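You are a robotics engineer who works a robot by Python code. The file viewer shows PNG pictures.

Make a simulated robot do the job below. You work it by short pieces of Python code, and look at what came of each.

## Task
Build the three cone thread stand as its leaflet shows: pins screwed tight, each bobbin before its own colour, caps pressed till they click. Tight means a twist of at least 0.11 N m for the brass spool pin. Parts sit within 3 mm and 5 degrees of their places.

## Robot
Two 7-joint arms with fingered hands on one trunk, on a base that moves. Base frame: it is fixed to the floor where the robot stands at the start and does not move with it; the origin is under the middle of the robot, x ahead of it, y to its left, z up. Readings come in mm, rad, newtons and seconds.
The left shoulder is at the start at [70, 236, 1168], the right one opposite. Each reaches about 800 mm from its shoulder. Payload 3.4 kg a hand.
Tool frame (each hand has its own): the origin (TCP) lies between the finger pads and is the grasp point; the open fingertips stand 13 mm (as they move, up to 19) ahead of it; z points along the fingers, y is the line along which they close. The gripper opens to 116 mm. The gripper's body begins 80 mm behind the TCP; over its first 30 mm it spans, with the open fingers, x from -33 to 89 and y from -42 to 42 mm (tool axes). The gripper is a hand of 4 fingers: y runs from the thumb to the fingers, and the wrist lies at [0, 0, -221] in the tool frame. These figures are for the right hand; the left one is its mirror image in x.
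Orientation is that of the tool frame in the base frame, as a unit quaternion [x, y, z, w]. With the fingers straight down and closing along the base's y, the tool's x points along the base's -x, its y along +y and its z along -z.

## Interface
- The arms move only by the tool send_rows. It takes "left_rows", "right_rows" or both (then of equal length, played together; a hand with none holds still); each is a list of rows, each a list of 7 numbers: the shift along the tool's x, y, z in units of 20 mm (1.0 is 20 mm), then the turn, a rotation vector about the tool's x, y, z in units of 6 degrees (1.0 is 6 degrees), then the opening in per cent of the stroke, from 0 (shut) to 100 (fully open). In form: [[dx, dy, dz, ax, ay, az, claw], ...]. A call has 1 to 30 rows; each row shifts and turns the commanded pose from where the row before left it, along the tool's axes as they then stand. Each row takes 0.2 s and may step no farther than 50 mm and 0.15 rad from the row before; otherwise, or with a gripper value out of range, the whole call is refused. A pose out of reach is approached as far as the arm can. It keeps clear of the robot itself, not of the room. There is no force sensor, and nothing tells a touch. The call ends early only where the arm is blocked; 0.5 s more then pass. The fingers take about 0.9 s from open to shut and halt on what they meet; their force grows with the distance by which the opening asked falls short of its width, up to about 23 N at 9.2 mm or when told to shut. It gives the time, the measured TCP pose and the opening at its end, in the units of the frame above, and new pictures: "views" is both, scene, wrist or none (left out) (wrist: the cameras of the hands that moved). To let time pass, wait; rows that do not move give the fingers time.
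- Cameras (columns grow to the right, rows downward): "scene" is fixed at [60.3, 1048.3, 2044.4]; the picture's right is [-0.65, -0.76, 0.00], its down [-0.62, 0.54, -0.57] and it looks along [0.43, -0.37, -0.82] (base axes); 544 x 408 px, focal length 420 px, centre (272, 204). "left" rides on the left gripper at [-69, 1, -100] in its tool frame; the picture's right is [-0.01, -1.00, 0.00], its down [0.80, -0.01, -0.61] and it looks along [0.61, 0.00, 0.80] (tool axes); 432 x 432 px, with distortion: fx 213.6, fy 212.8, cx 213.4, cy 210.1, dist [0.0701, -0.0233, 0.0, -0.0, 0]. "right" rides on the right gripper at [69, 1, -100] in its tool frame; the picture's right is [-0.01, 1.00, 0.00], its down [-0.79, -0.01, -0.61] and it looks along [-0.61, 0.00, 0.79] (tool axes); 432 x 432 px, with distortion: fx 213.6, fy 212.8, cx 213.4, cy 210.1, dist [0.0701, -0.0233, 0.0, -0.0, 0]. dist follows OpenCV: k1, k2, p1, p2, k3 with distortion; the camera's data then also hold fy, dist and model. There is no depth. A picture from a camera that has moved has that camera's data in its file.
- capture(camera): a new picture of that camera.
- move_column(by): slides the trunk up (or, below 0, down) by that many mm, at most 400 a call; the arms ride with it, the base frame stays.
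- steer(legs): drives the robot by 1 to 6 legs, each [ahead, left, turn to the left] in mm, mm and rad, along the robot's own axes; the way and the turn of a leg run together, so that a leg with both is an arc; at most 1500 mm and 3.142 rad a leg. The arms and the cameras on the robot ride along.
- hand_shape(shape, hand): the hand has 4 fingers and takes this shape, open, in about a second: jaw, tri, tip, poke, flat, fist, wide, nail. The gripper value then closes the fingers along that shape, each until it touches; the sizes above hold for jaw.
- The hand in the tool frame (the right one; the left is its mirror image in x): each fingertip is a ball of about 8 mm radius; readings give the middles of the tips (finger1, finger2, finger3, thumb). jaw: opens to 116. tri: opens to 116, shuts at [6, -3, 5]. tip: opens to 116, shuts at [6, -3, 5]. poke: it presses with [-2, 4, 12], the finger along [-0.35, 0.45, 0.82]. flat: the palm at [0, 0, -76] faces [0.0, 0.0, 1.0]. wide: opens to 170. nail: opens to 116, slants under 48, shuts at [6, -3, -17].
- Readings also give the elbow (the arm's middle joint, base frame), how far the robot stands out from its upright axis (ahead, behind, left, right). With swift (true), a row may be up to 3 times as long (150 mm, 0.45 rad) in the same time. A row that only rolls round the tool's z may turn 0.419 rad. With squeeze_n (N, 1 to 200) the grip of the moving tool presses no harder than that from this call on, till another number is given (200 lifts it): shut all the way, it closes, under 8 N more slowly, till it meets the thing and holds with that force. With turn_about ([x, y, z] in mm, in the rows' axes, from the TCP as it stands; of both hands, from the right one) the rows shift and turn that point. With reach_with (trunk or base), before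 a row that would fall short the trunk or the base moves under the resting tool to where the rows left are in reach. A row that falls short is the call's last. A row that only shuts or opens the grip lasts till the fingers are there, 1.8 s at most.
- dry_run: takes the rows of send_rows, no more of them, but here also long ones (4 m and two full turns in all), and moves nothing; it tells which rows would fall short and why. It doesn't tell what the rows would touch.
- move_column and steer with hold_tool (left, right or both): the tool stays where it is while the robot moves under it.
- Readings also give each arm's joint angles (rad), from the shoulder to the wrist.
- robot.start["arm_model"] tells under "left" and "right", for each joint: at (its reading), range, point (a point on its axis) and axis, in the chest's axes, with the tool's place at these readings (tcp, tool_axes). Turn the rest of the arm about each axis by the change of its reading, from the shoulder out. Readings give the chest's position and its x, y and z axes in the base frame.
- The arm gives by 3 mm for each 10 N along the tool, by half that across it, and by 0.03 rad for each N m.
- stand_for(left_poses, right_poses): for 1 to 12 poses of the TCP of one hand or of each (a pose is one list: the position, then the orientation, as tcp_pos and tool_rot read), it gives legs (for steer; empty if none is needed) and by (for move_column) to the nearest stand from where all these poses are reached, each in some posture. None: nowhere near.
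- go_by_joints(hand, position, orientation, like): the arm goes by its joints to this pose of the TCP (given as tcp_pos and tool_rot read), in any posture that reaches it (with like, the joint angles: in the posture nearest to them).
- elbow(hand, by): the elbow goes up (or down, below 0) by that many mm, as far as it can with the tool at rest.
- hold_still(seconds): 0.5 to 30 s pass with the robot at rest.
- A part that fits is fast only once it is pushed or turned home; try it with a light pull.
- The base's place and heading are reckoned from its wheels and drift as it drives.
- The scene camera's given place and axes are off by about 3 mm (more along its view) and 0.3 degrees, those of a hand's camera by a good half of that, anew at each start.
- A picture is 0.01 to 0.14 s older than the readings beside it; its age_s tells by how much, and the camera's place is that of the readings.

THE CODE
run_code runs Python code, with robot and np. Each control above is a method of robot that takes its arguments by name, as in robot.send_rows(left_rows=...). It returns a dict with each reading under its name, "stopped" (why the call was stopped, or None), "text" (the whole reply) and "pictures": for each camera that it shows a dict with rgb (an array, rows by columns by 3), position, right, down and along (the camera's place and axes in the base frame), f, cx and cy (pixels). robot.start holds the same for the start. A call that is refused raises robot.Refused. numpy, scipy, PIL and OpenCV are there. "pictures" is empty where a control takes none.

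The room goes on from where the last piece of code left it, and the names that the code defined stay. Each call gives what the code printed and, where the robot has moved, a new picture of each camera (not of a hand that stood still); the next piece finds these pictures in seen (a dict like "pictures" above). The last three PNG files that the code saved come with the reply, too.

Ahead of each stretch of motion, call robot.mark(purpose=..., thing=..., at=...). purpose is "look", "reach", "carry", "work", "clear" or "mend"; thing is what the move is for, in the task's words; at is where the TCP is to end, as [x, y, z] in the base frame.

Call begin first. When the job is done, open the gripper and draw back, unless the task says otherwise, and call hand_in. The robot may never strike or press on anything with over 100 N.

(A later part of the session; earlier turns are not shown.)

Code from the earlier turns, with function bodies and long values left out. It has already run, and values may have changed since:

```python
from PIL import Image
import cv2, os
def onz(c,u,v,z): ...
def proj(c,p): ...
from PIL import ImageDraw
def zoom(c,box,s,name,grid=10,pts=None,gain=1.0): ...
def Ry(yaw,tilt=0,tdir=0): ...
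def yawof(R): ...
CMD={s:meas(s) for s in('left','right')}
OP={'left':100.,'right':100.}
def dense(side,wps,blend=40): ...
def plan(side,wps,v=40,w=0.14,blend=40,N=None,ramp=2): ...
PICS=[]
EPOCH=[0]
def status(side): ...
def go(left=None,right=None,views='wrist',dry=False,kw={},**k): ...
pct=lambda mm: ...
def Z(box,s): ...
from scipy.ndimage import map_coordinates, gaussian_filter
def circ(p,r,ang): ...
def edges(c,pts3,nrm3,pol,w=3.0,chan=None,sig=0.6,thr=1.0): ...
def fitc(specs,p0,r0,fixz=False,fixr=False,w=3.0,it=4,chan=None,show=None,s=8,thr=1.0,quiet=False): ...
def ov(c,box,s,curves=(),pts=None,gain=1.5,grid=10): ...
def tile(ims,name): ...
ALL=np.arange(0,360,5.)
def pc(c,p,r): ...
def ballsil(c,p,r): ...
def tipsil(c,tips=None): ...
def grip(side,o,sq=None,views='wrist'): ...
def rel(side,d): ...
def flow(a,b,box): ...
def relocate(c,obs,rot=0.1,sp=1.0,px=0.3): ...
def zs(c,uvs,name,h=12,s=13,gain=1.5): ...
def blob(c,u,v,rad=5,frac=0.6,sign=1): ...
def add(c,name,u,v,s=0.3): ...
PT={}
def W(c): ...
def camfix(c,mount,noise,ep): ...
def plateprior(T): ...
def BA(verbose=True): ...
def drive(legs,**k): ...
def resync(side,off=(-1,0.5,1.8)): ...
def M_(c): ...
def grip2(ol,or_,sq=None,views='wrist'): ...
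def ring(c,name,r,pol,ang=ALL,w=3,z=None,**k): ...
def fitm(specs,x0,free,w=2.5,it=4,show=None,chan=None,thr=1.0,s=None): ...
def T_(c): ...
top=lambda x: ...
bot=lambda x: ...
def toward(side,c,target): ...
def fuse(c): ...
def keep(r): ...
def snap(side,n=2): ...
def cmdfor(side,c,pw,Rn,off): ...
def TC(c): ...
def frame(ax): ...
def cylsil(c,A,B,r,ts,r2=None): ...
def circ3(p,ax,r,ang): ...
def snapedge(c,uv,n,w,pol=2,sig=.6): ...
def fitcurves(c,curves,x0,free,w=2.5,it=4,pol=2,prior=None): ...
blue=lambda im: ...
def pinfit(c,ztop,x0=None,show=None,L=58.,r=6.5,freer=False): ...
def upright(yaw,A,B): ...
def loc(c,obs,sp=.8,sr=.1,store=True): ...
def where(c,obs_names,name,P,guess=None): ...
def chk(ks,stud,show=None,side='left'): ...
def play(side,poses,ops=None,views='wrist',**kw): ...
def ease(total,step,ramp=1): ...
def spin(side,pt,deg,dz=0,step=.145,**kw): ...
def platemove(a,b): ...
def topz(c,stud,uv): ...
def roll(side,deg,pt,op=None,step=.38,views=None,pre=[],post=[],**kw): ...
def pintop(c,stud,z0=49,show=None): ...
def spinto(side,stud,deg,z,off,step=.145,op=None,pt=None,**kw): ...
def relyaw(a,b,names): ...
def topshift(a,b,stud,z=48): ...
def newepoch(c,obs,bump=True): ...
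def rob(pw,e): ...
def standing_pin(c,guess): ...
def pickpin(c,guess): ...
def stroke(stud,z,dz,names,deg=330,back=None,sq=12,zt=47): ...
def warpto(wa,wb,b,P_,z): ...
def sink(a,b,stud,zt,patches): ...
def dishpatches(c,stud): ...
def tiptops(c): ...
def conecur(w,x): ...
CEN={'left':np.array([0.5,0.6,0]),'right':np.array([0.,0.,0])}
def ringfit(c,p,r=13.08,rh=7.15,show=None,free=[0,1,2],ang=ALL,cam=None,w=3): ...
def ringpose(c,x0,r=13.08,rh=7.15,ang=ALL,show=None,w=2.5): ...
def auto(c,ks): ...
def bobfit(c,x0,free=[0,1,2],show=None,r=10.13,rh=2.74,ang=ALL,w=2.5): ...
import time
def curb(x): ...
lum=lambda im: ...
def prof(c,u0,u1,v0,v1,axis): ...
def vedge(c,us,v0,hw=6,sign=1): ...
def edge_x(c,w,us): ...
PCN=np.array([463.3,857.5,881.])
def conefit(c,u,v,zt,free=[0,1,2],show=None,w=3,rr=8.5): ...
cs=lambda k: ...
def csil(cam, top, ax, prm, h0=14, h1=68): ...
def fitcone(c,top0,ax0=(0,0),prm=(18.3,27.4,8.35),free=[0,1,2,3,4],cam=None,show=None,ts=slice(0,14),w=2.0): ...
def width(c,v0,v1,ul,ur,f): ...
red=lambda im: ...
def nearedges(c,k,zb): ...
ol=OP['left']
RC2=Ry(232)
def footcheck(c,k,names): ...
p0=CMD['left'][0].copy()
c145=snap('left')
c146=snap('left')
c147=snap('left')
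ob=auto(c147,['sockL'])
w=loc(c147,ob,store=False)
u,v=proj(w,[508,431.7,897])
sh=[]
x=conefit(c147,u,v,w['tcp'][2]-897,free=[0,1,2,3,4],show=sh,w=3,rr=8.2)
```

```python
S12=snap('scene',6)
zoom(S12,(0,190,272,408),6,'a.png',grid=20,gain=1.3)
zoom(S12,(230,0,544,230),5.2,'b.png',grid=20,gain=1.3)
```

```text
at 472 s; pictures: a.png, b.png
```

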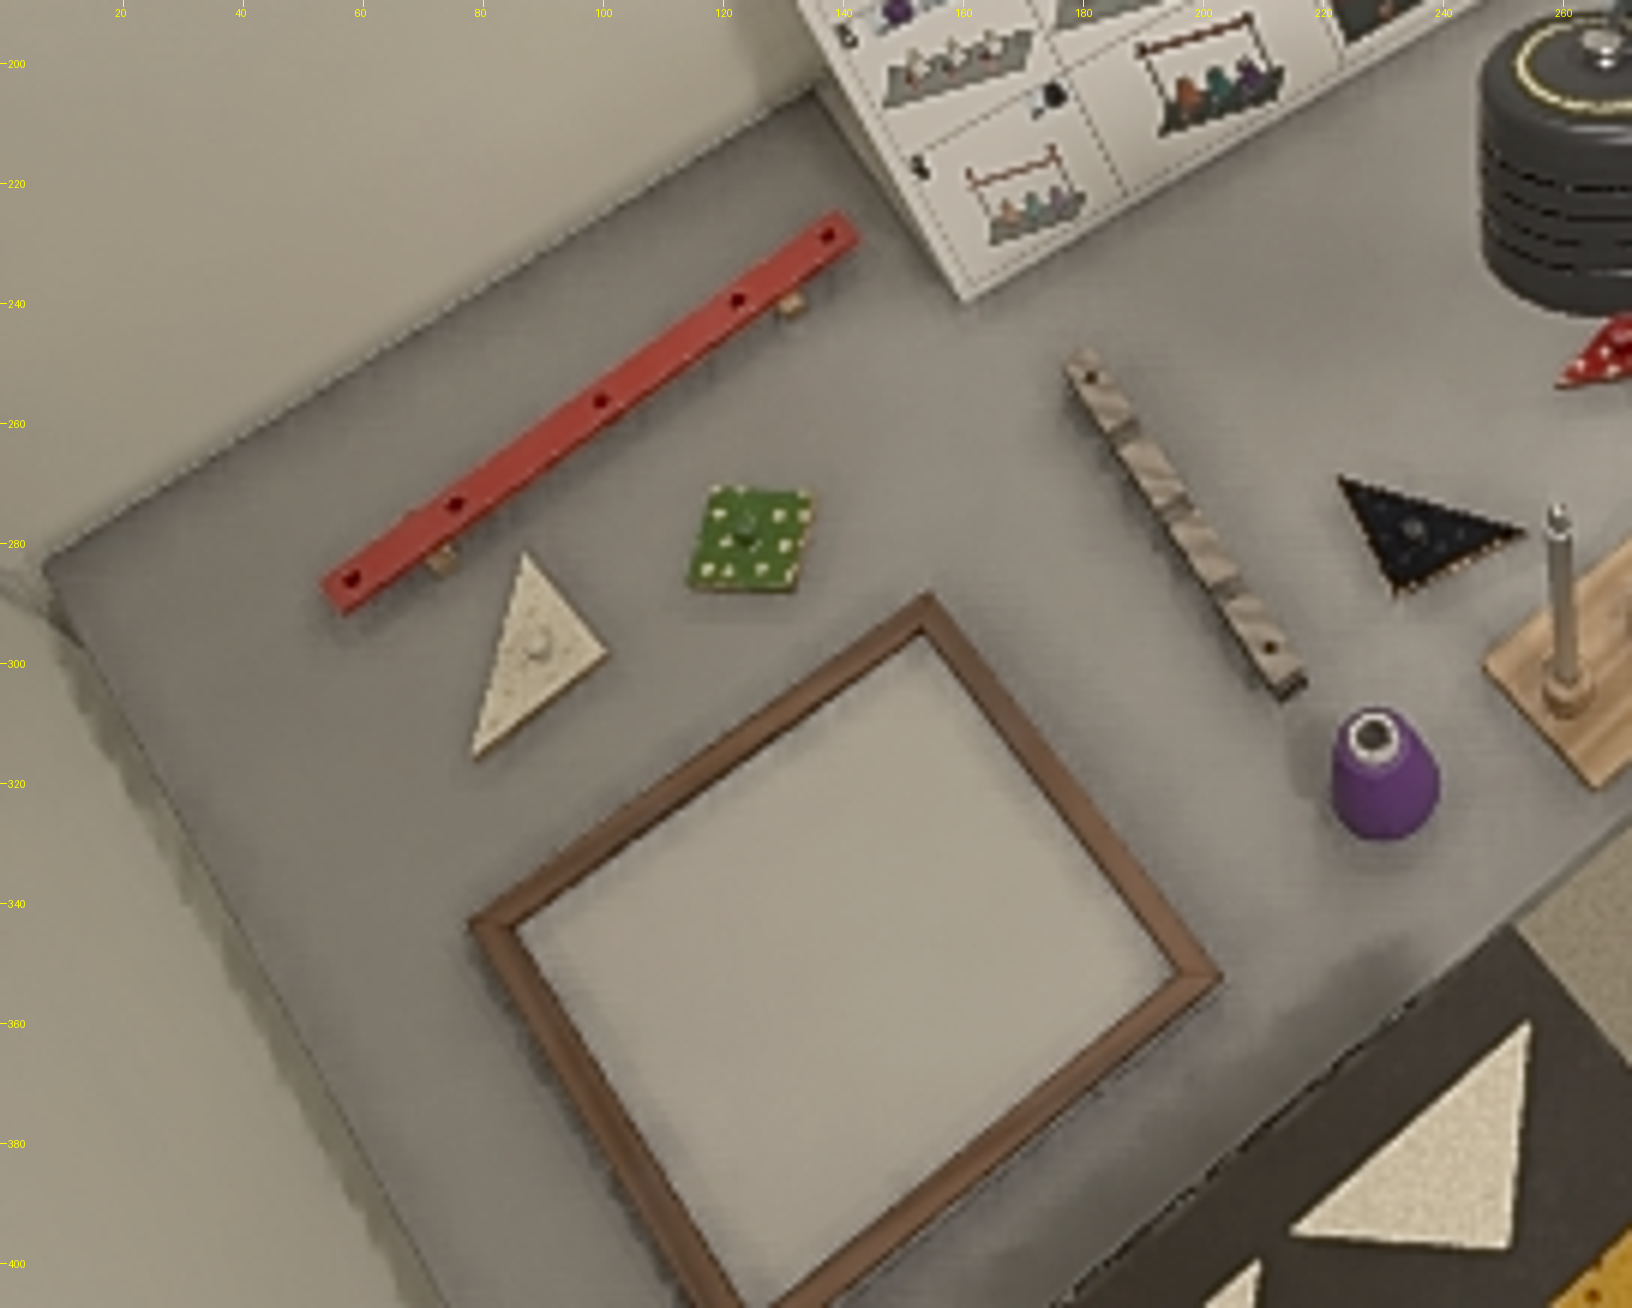

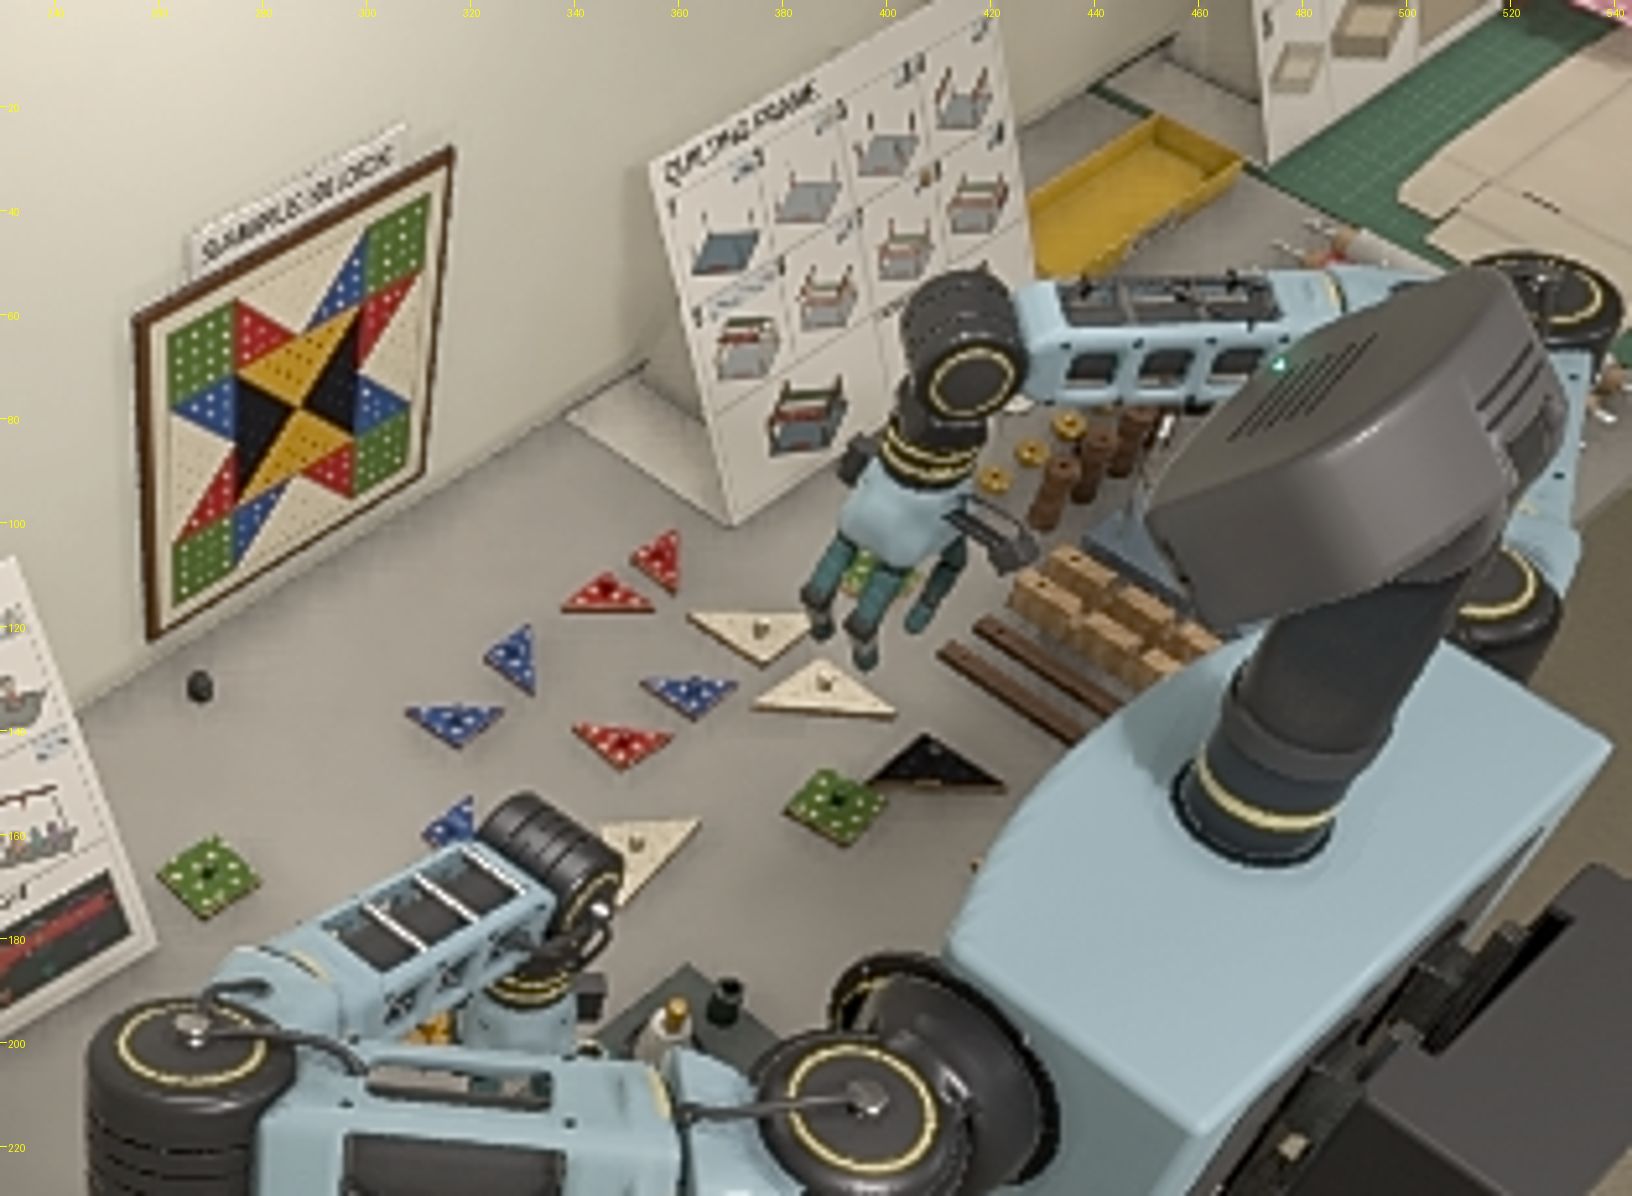

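```python
x0,x1,y0,y1=370,1040,-900,1400;s=0.8
xs=np.arange(x1,x0,-1/s);ys=np.arange(y1,y0,-1/s);X,Y=np.meshgrid(xs,ys,indexing='ij');Pw=np.stack([X.ravel(),Y.ravel(),np.full(X.size,803.)],1)
best=np.full(X.size,1e9);img=np.zeros((X.size,3),np.uint8);who=np.full(X.size,-1)
mask=np.ones((432,432),np.uint8)
cv2.fillPoly(mask,[np.array([[0,335],[28,300],[20,190],[140,142],[290,142],[410,190],[405,300],[432,335],[432,432],[0,432]])],0)
lst=[]
for c in PICS:
    if c.get('cam') not in('left','right') or 'rgb' not in c: continue
    m=M_(c);d=Pw-m['position'];z=d@m['along'];xx=d@m['right']/z;yy=d@m['down']/z
    ok=(z>20)&(xx*xx+yy*yy<1.9)
    uv=proj(m,Pw[ok]);inn=(uv[:,0]>1)&(uv[:,0]<430)&(uv[:,1]>1)&(uv[:,1]<430);idx=np.where(ok)[0][inn];uv=uv[inn]
    mk=mask[uv[:,1].astype(int),uv[:,0].astype(int)]>0;idx=idx[mk];uv=uv[mk]
    q=z[idx]*np.sqrt(np.linalg.norm(d[idx],axis=1)/np.abs(d[idx,2]));b=q<best[idx];idx=idx[b];uv=uv[b];best[idx]=q[b];who[idx]=c['id']
    im=c['rgb'].astype(float);im*=130/np.percentile(im[:300].mean(2),70)
    img[idx]=np.clip(np.stack([map_coordinates(im[...,k],[uv[:,1],uv[:,0]],order=1) for k in range(3)],1),0,255)
im=Image.fromarray(img.reshape(*X.shape,3));d=ImageDraw.Draw(im)
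for x in range(400,1040,100): d.text((2,(x1-x)*s-5),str(x),fill=(255,255,0))
for y in range(-800,1400,100): d.text(((y1-y)*s-8,2),str(y),fill=(255,255,0))
im.save('a.png');print(im.size)
```

```text
(1840, 536)
at 472 s; pictures: a.png
```

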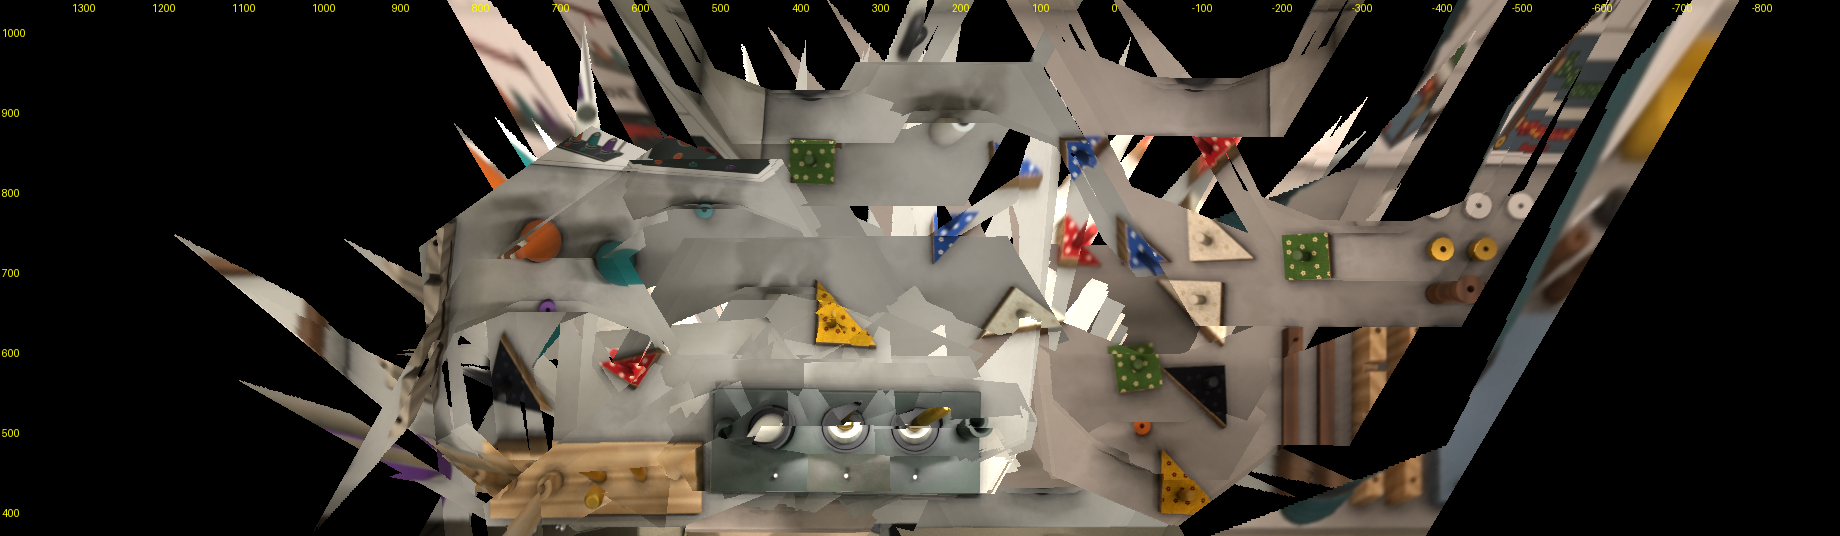

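```python
S0=robot.start['pictures']['scene']
zoom(S0,(340,0,544,190),8,'a.png',grid=20,gain=1.3)
L=[]
for c in PICS:
    if c.get('cam') not in('left','right') or 'rgb' not in c: continue
    m=M_(c);n=0
    for pt in([995,400,805],[995,450,805],[995,350,805],[950,440,805]):
        d=np.array(pt)-m['position'];z=d@m['along']
        if z>20 and np.hypot(d@m['right'],d@m['down'])/z<1.38:
            u,v=proj(m,pt)
            if 0<u<431 and 0<v<320: n+=1
    if n>=2: L.append((c['id'],c['cam'],n,np.round(m['position']).tolist()))
print(L)
```

```text
[(1, 'right', 4, [215.0, 39.0, 1236.0]), (25, 'left', 4, [805.0, 337.0, 1011.0]), (26, 'right', 4, [582.0, 121.0, 1236.0]), (30, 'left', 4, [876.0, 383.0, 947.0]), (31, 'left', 4, [876.0, 383.0, 947.0]), (34, 'left', 4, [878.0, 387.0, 914.0]), (36, 'left', 4, [876.0, 387.0, 915.0]), (38, 'left', 4, [876.0, 386.0, 938.0]), (49, 'left', 2, [411.0, 511.0, 1054.0]), (51, 'left', 2, [411.0, 511.0, 1054.0]), (60, 'left', 2, [411.0, 511.0, 1053.0])]
at 472 s; pictures: a.png
```

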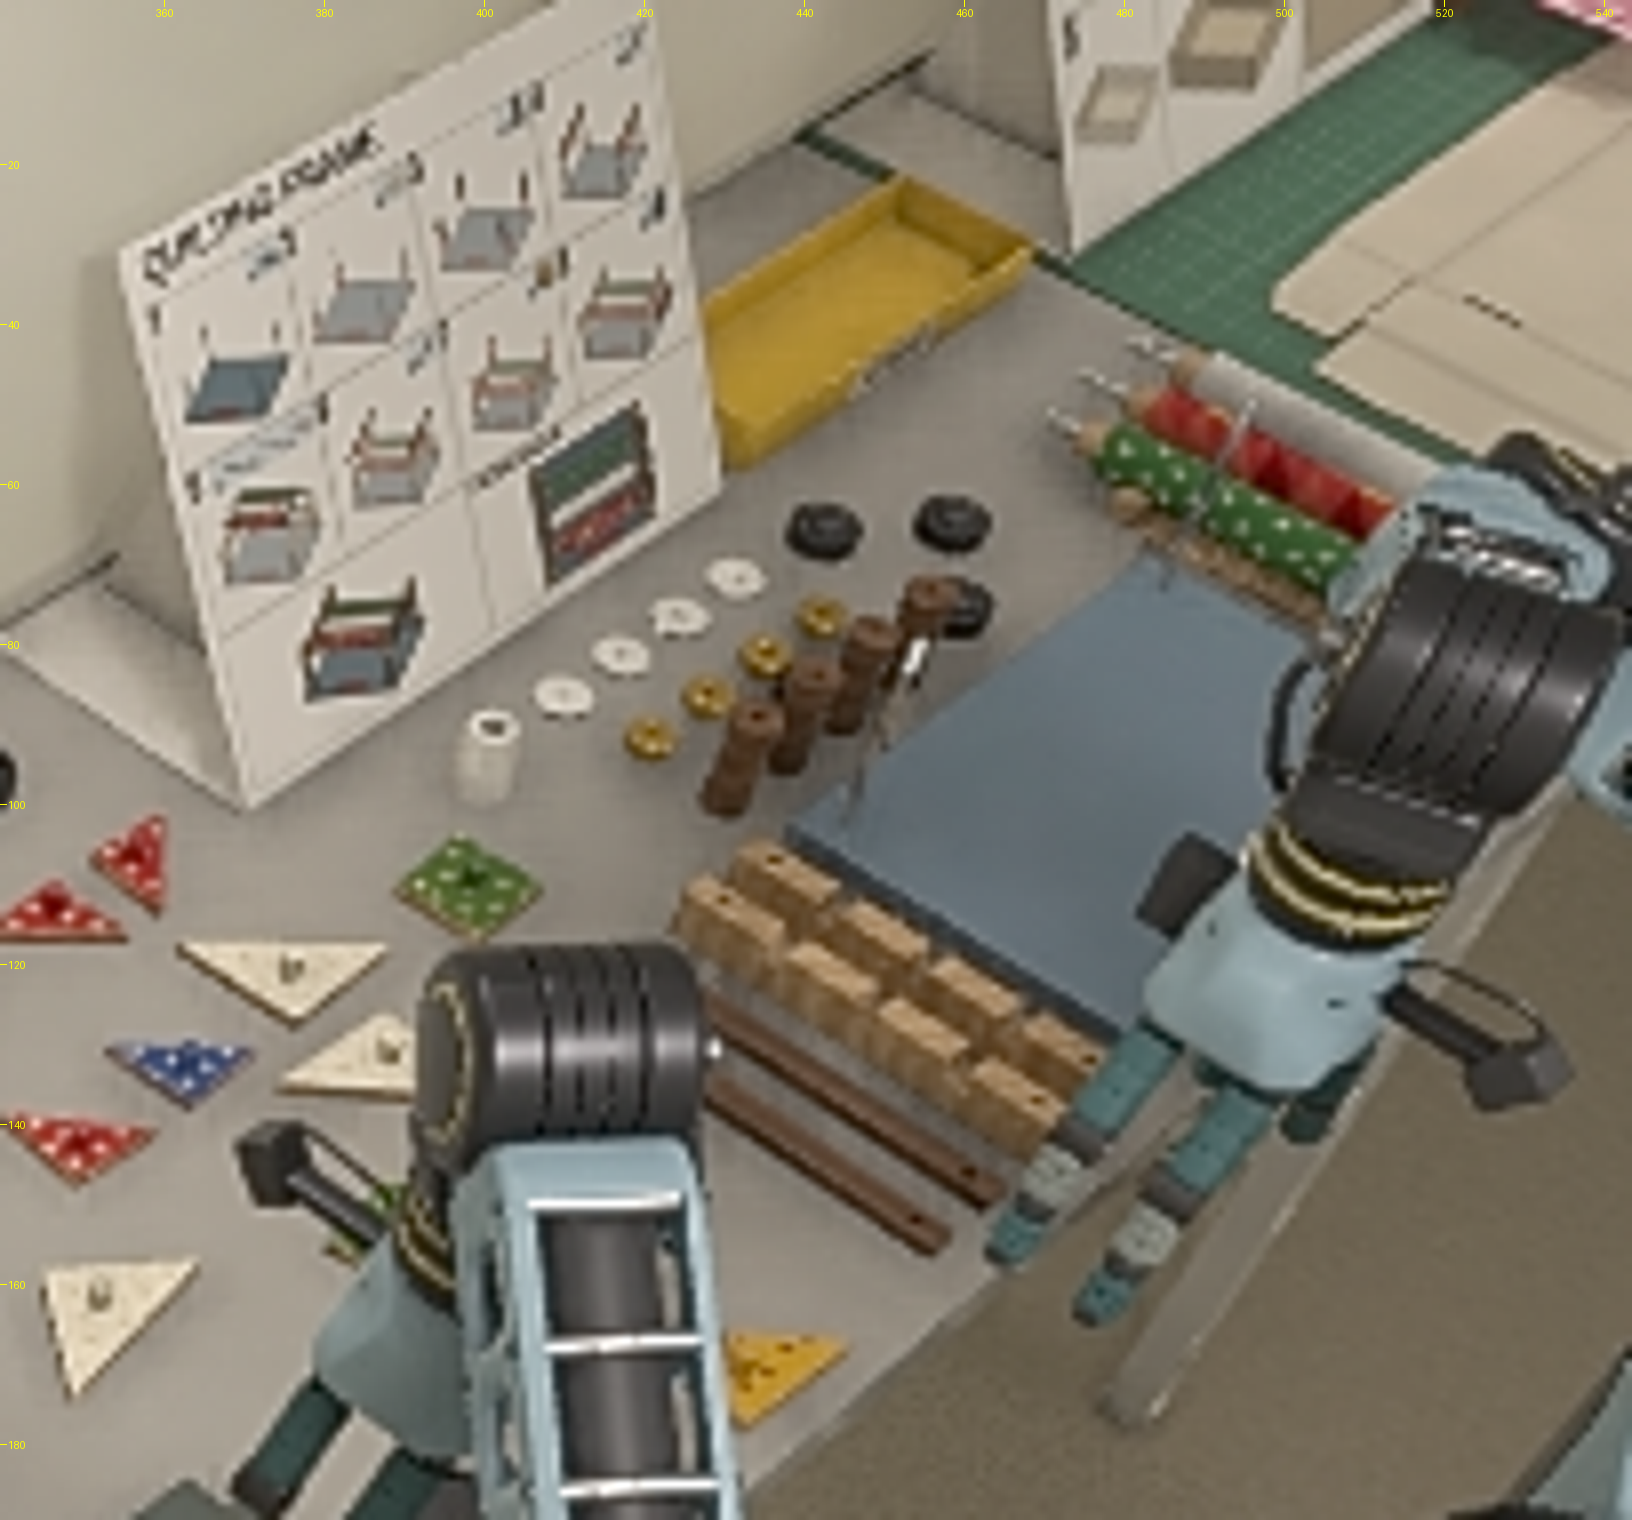

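```python
zoom(S0,(415,65,470,105),16,'a.png',grid=5,gain=1.4)
pt=onz(W(S12),437,86.5,806);print(pt)
L=[]
for c in PICS:
    if c.get('cam') not in('left','right') or 'rgb' not in c: continue
    m=M_(c);d=pt-m['position'];z=d@m['along']
    if z>20 and np.hypot(d@m['right'],d@m['down'])/z<1.38:
        u,v=proj(m,pt)
        if 0<u<431 and 0<v<330: L.append((c['id'],c['cam'],round(np.linalg.norm(d)),int(u),int(v)))
print(L)
ids={c['id']:c for c in PICS}
tile([ov(ids[i],(0,0,432,340),2,gain=1.3,grid=0) for i in(25,38)],'b.png')
sel=sorted(L,key=lambda x:x[2]);tile([ov(ids[i[0]],(0,0,432,340),2,gain=1.3,grid=0,pts=[i[3:]]) for i in(sel[0],sel[-1])],'c.png')
```

```text
[ 706.27 -480.09  806.  ]
[(1, 'right', 834, 36, 255)]
at 472 s; pictures: a.png, b.png, c.png
```

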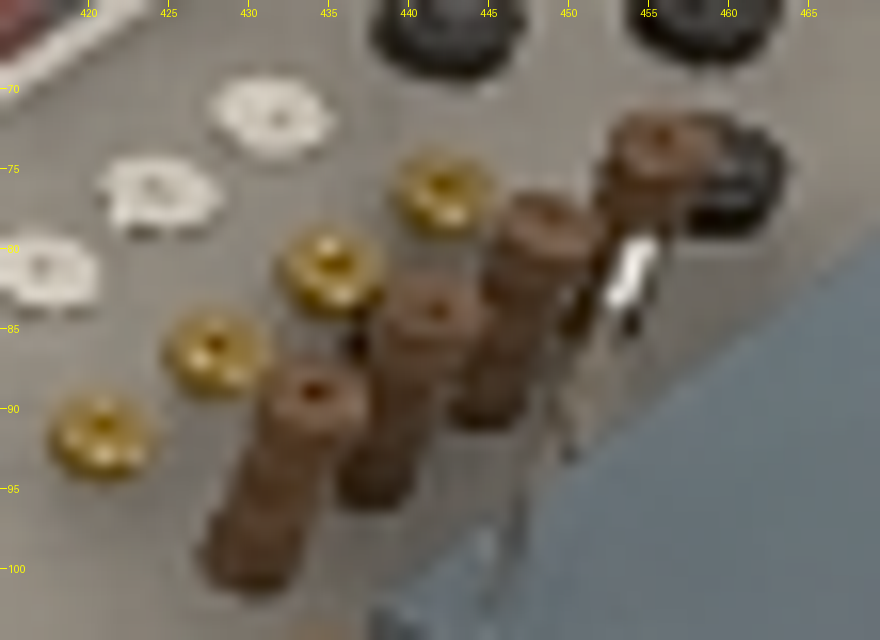

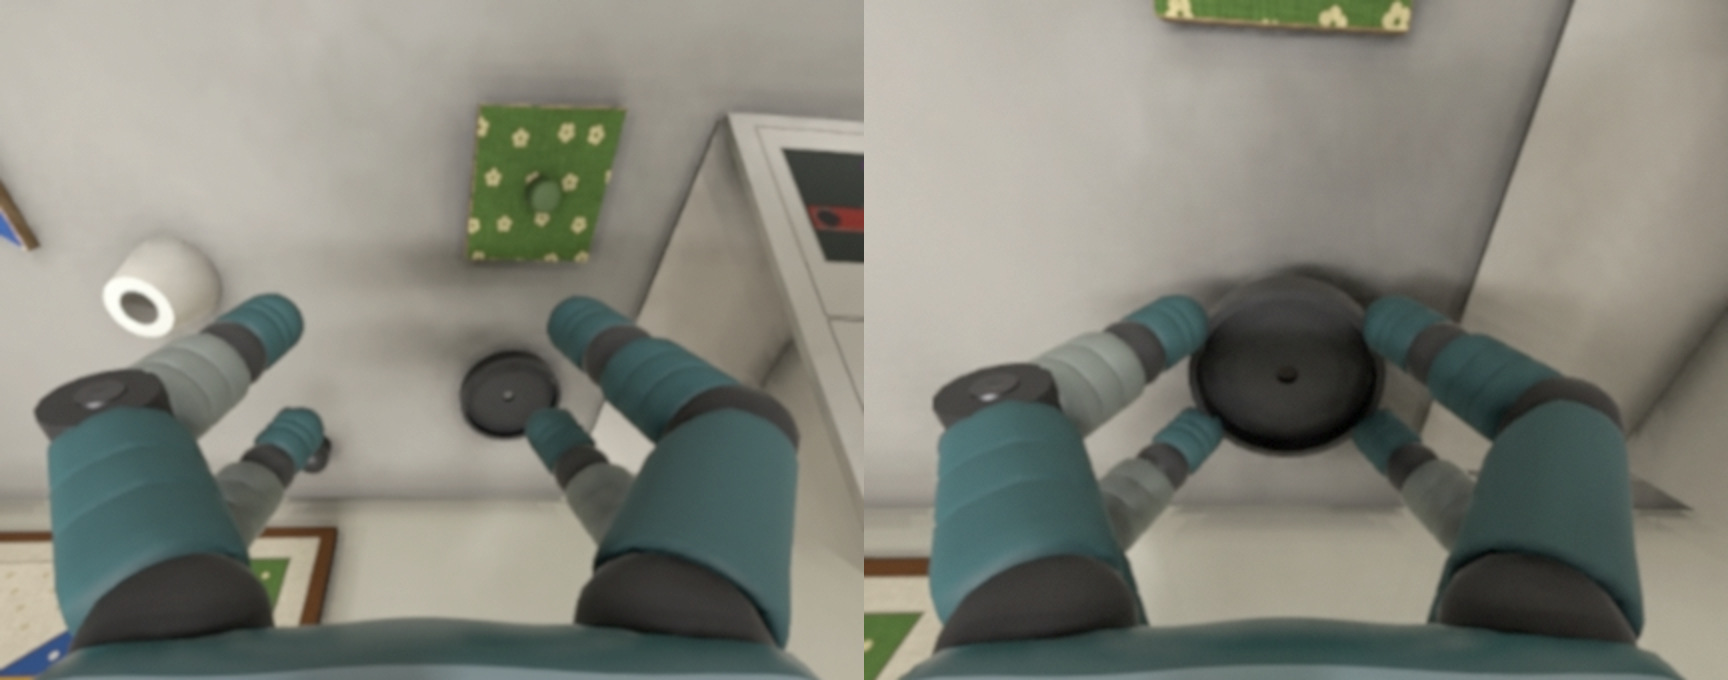

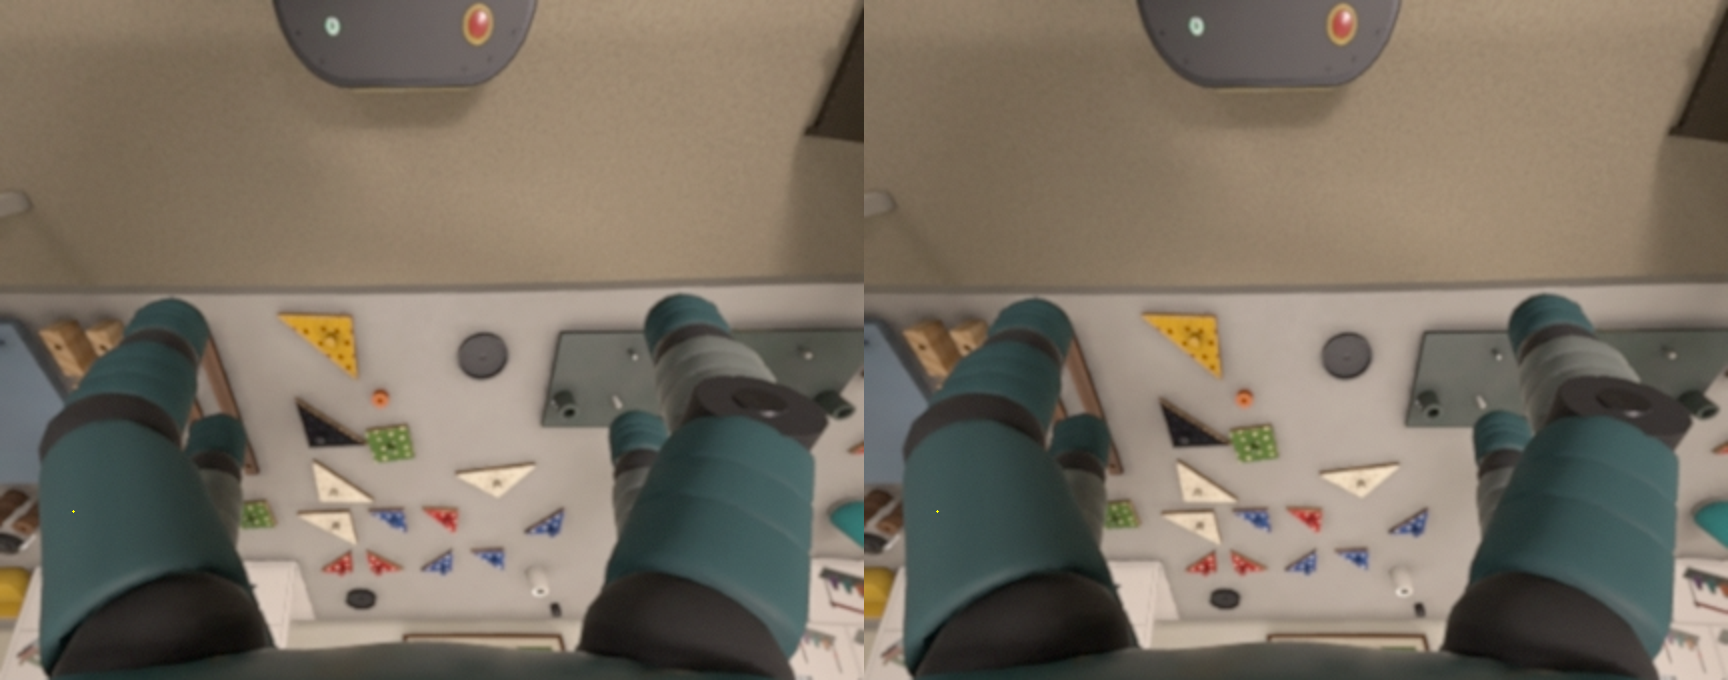

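```python
resync('left',(0,0,0))
pl=np.r_[PCN[:2],905]-RC2@CEN['left']
wl=[(np.array([585,560,945.]),RC2,pct(56)),(np.array([590,790,945.]),RC2,pct(56)),(np.array([505,856,932.]),RC2,pct(56)),(pl+[0,0,12],RC2,pct(56)),(pl,RC2,pct(56))]
r=go(left=wl,dry=True)
if 'short' not in r['text']:
    robot.mark(purpose='reach',thing='purple cone',at=[float(pl[0]),float(pl[1]),848])
    r=go(left=wl[:2],v=40,blend=50)
    c148=snap('left')
```

```text
16 rows
every row is in reach
left fingertips at the last pose, as now bent (base frame): [[448.0, 893.0, 902.0], [425.0, 863.0, 902.0], [479.0, 820.0, 902.0], [503.0, 850.0, 902.0]]
left tcp [589.8 788.5 947.6] meas-cmd [-0.2 -1.5  2.6] rot err deg [-0.15, 0.05, 0.21] grip 54.7 q [1.64, 1.56, -1.89, 1.68, -1.6, 1.32, -0.53] elbow [291.9, 799.2, 1247.1]
at 476 s; pictures: scene, left
```

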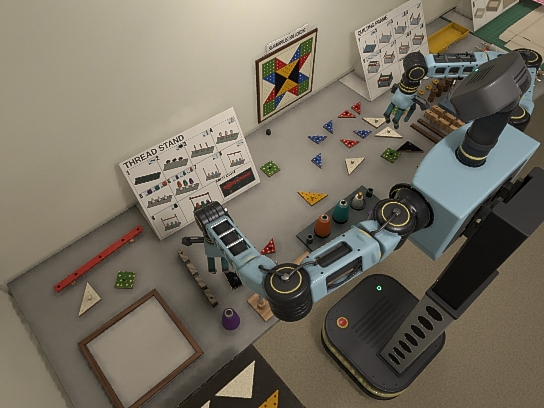

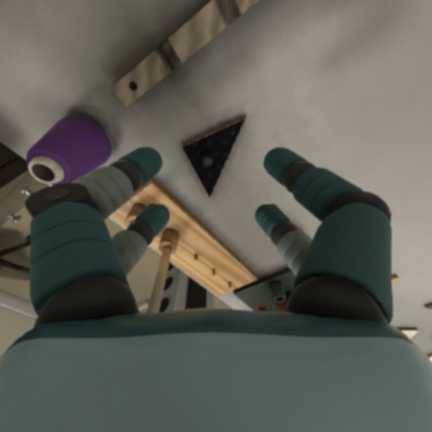

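```python
m=M_(c148);u,v=blob(c148,42,172,12,.5,-1);print(onz(m,u,v,880.7))
tile([ov(c148,(140,205,215,318),8,gain=1.7),ov(c148,(15,100,125,200),8,gain=1.7)],'a.png')
S13=snap('scene',5);zoom(S13,(290,175,390,260),11,'b.png',gain=1.4)
PCN[:2]=(PCN[:2]+onz(m,u,v,880.7)[:2])/2
pl=np.r_[PCN[:2],848]-RC2@np.array([1.2,0.3,0])
wl=[(np.array([505,856,932.]),RC2,pct(56)),(pl+[0,0,62],RC2,pct(56)),(pl,RC2,pct(54))]
r=go(left=wl,v=32,blend=25)
c149=snap('left');m=M_(c149);u,v=proj(m,PCN);sh=[];x=conefit(c149,u,v,m['tcp'][2]-880.7,free=[0,1],show=sh,w=5);tile(sh,'c.png')
```

```text
[464.07 859.13 880.7 ]
left tcp [465.3 857.2 850.3] meas-cmd [ 0.64 -1.87  2.3 ] rot err deg [-0.15, 0.05, 0.21] grip 54.6 q [1.52, 1.82, -2.1, 1.68, -1.62, 0.99, -0.79] elbow [215.2, 795.2, 1237.6]
cone top tool [  0.11  -0.32 -30.46] [0. 0.] rms 0.19
at 478 s; pictures: scene, left, a.png, b.png, c.png
```

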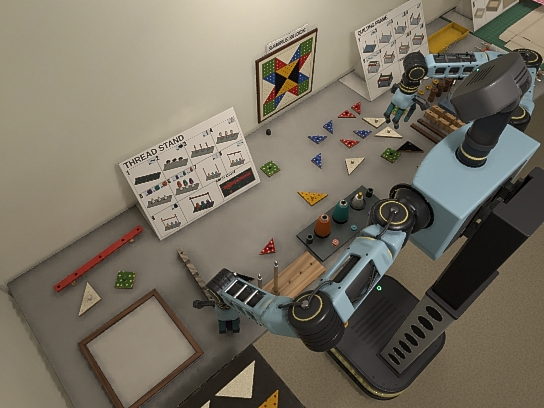

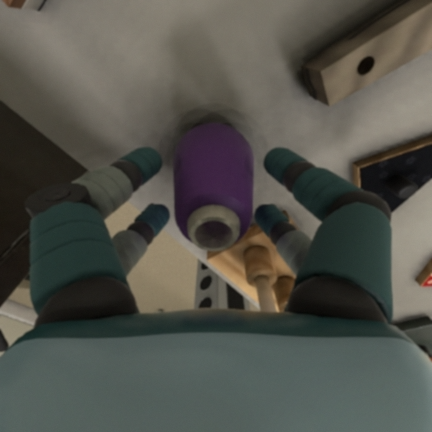

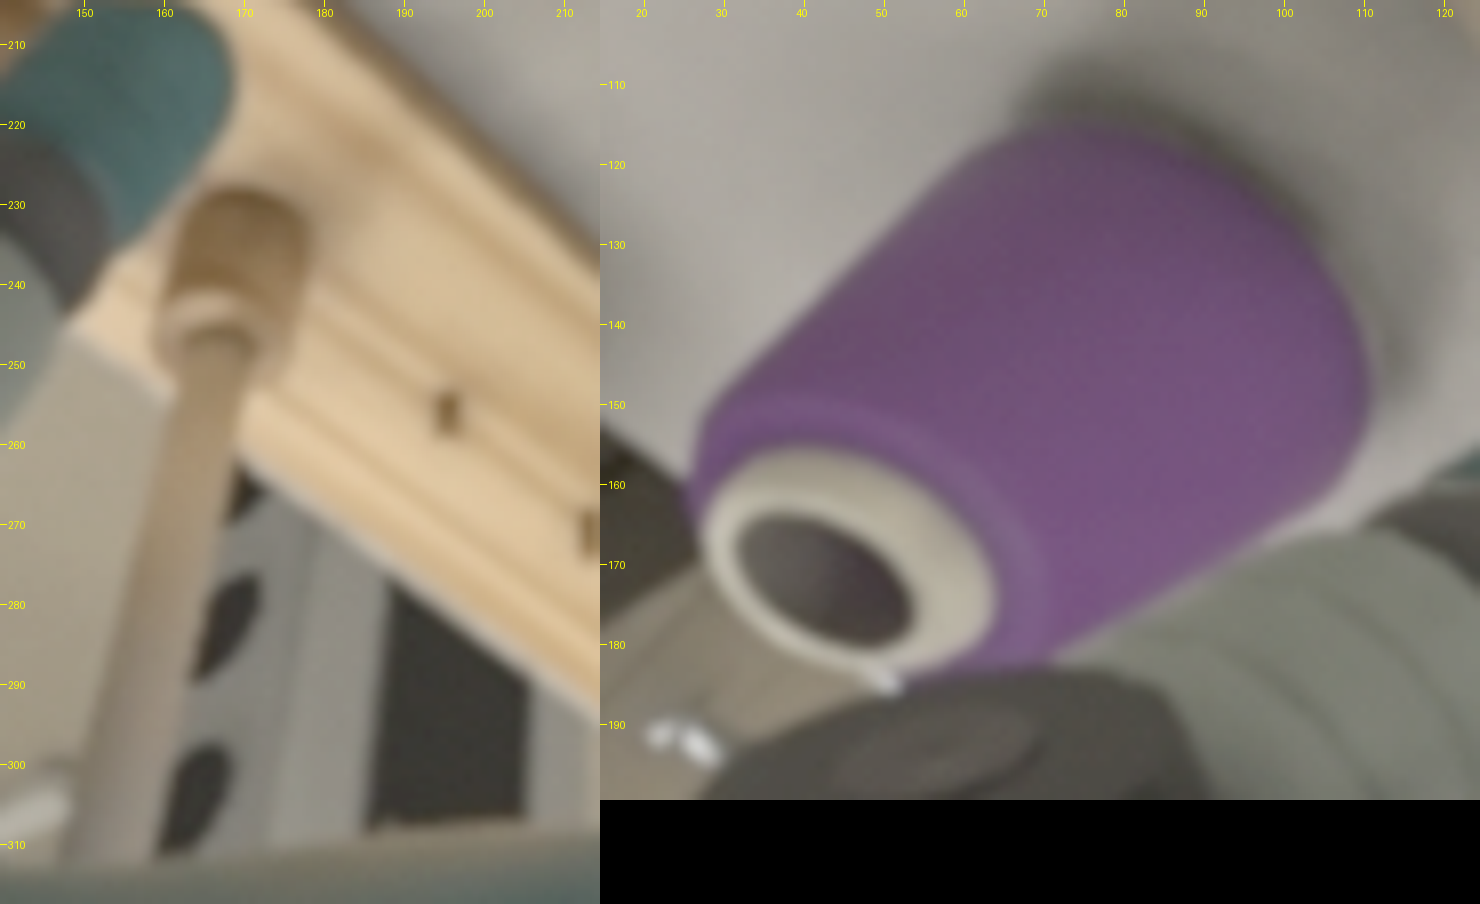

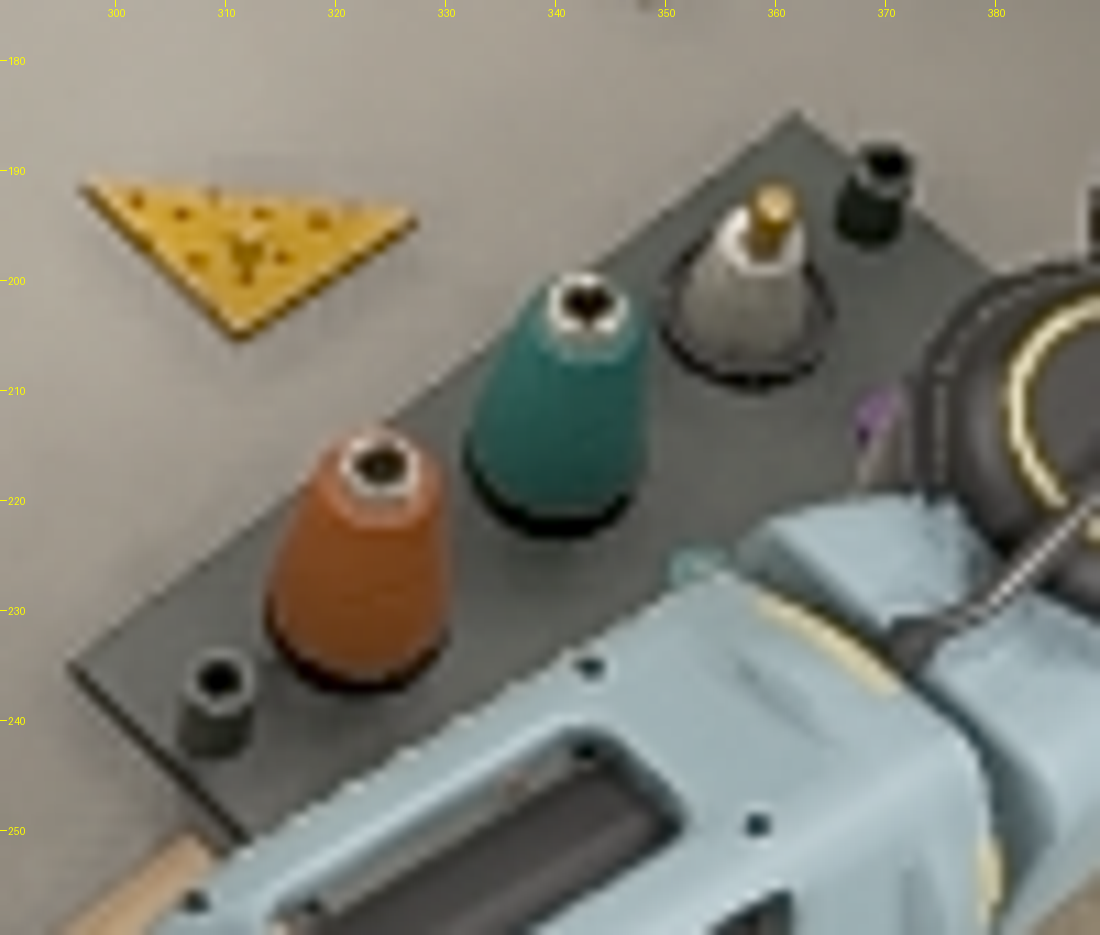

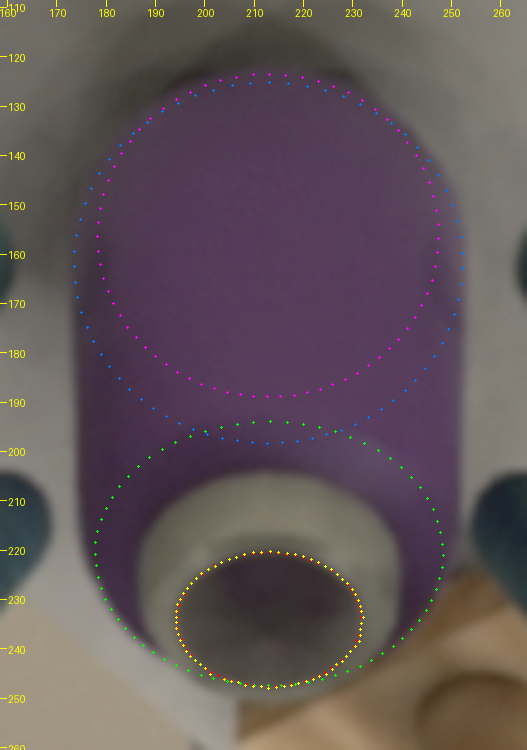

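```python
r=grip('left',pct(20),sq=14,views=None);time.sleep(.6);ol=OP['left']
robot.mark(purpose='carry',thing='purple cone',at=[506,256,867])
r=go(left=[(rel('left',(5,0,42)),RC2,ol)],v=14)
c150=snap('left');sh=[];x=conefit(c150,212,234,-29,free=[0,1,2,3,4],show=sh,w=6);tile(sh,'a.png');print(c150['tips'])
```

```text
left tcp [465.4 857.1 850.2] meas-cmd [ 0.74 -1.97  2.2 ] rot err deg [-0.15, 0.05, 0.21] grip 27.6 q [1.52, 1.82, -2.1, 1.68, -1.62, 0.99, -0.79] elbow [215.2, 795.2, 1237.6]
left tcp [469.4 857.7 892.5] meas-cmd [-0.26 -1.37  2.5 ] rot err deg [-0.15, 0.05, 0.21] grip 27.7 q [1.58, 1.9, -2.0, 1.75, -1.65, 1.15, -0.79] elbow [199.3, 793.4, 1240.4]
cone top tool [  1.4    0.94 -31.29] [-0.8 -0.3] rms 0.08
[[-18.8  21.    4.1]
 [ 19.1  20.6   3.9]
 [ 19.3 -18.9   3.5]
 [-19.5 -19.2   2.8]]
at 481 s; pictures: scene, left, a.png
```

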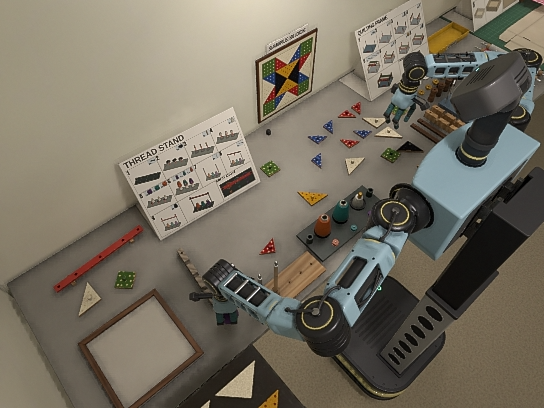

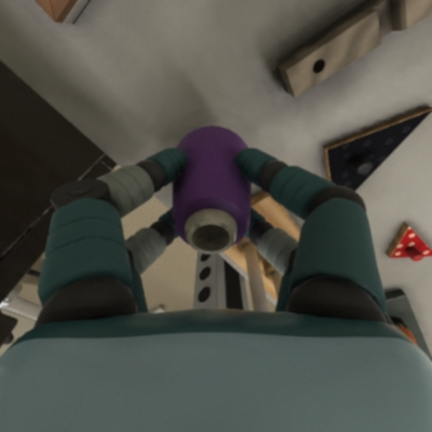

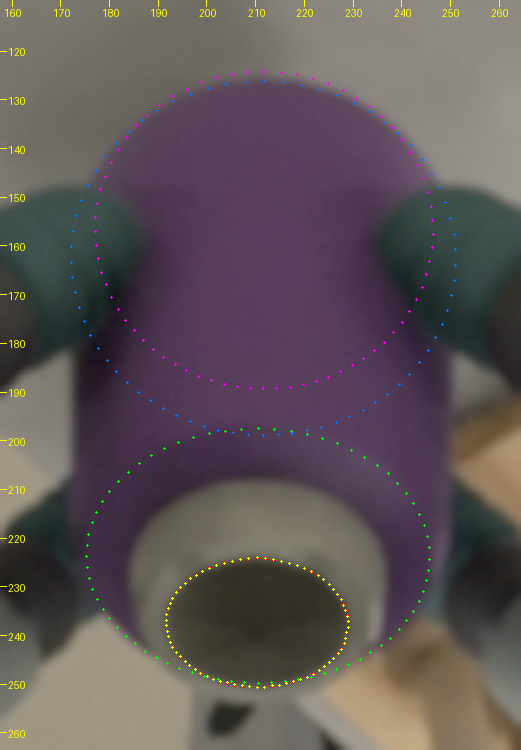

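```python
resync('left',(0,0,1.0))
S3=rob(PT['stud3'],EPOCH[0]);tg=np.r_[S3[:2],936]-RC2@np.array([0.6,0.6,0])
wl=[(np.array([515,857,932.]),RC2,ol),(np.array([595,795,945.]),RC2,ol),(np.array([605,500,948.]),RC2,ol),(np.array([592,268,944.]),RC2,ol),(tg,RC2,ol)]
r=go(left=wl,dry=True)
if 'short' not in r['text']:
    r=go(left=wl,v=42,blend=45)
    c151=snap('left');x=conefit(c151,211,236,-30,free=[0,1,2,3,4],w=5);print(c151['tips'])
    w=W(c151);S=PT['stud3'];ov(c151,(0,0,432,330),2.5,[proj(w,np.array([PT[k] for k in('peg1','peg2','peg3','sockL','sockR')])),proj(w,circ([S[0],S[1],810],27.9,ALL))],grid=50,gain=1.2).save('a.png')
```

```text
21 rows
every row is in reach
left fingertips at the last pose, as now bent (base frame): [[499.0, 284.0, 931.0], [476.0, 253.0, 931.0], [507.0, 229.0, 931.0], [531.0, 258.0, 932.0]]
left tcp [504.1 256.3 934.5] meas-cmd [-1.81  0.3  -1.5 ] rot err deg [0.1, 0.05, -0.2] grip 27.8 q [1.49, 0.2, -1.81, 1.94, -1.74, 1.36, 1.1] elbow [529.9, 553.7, 1225.1]
cone top tool [  0.89  -0.02 -32.4 ] [ 6.2 -2. ] rms 0.39
[[-19.3  19.8   3.6]
 [ 18.6  19.6   2.2]
 [ 19.3 -18.9   3.5]
 [-19.5 -19.2   2.8]]
at 486 s; pictures: scene, left, a.png
```

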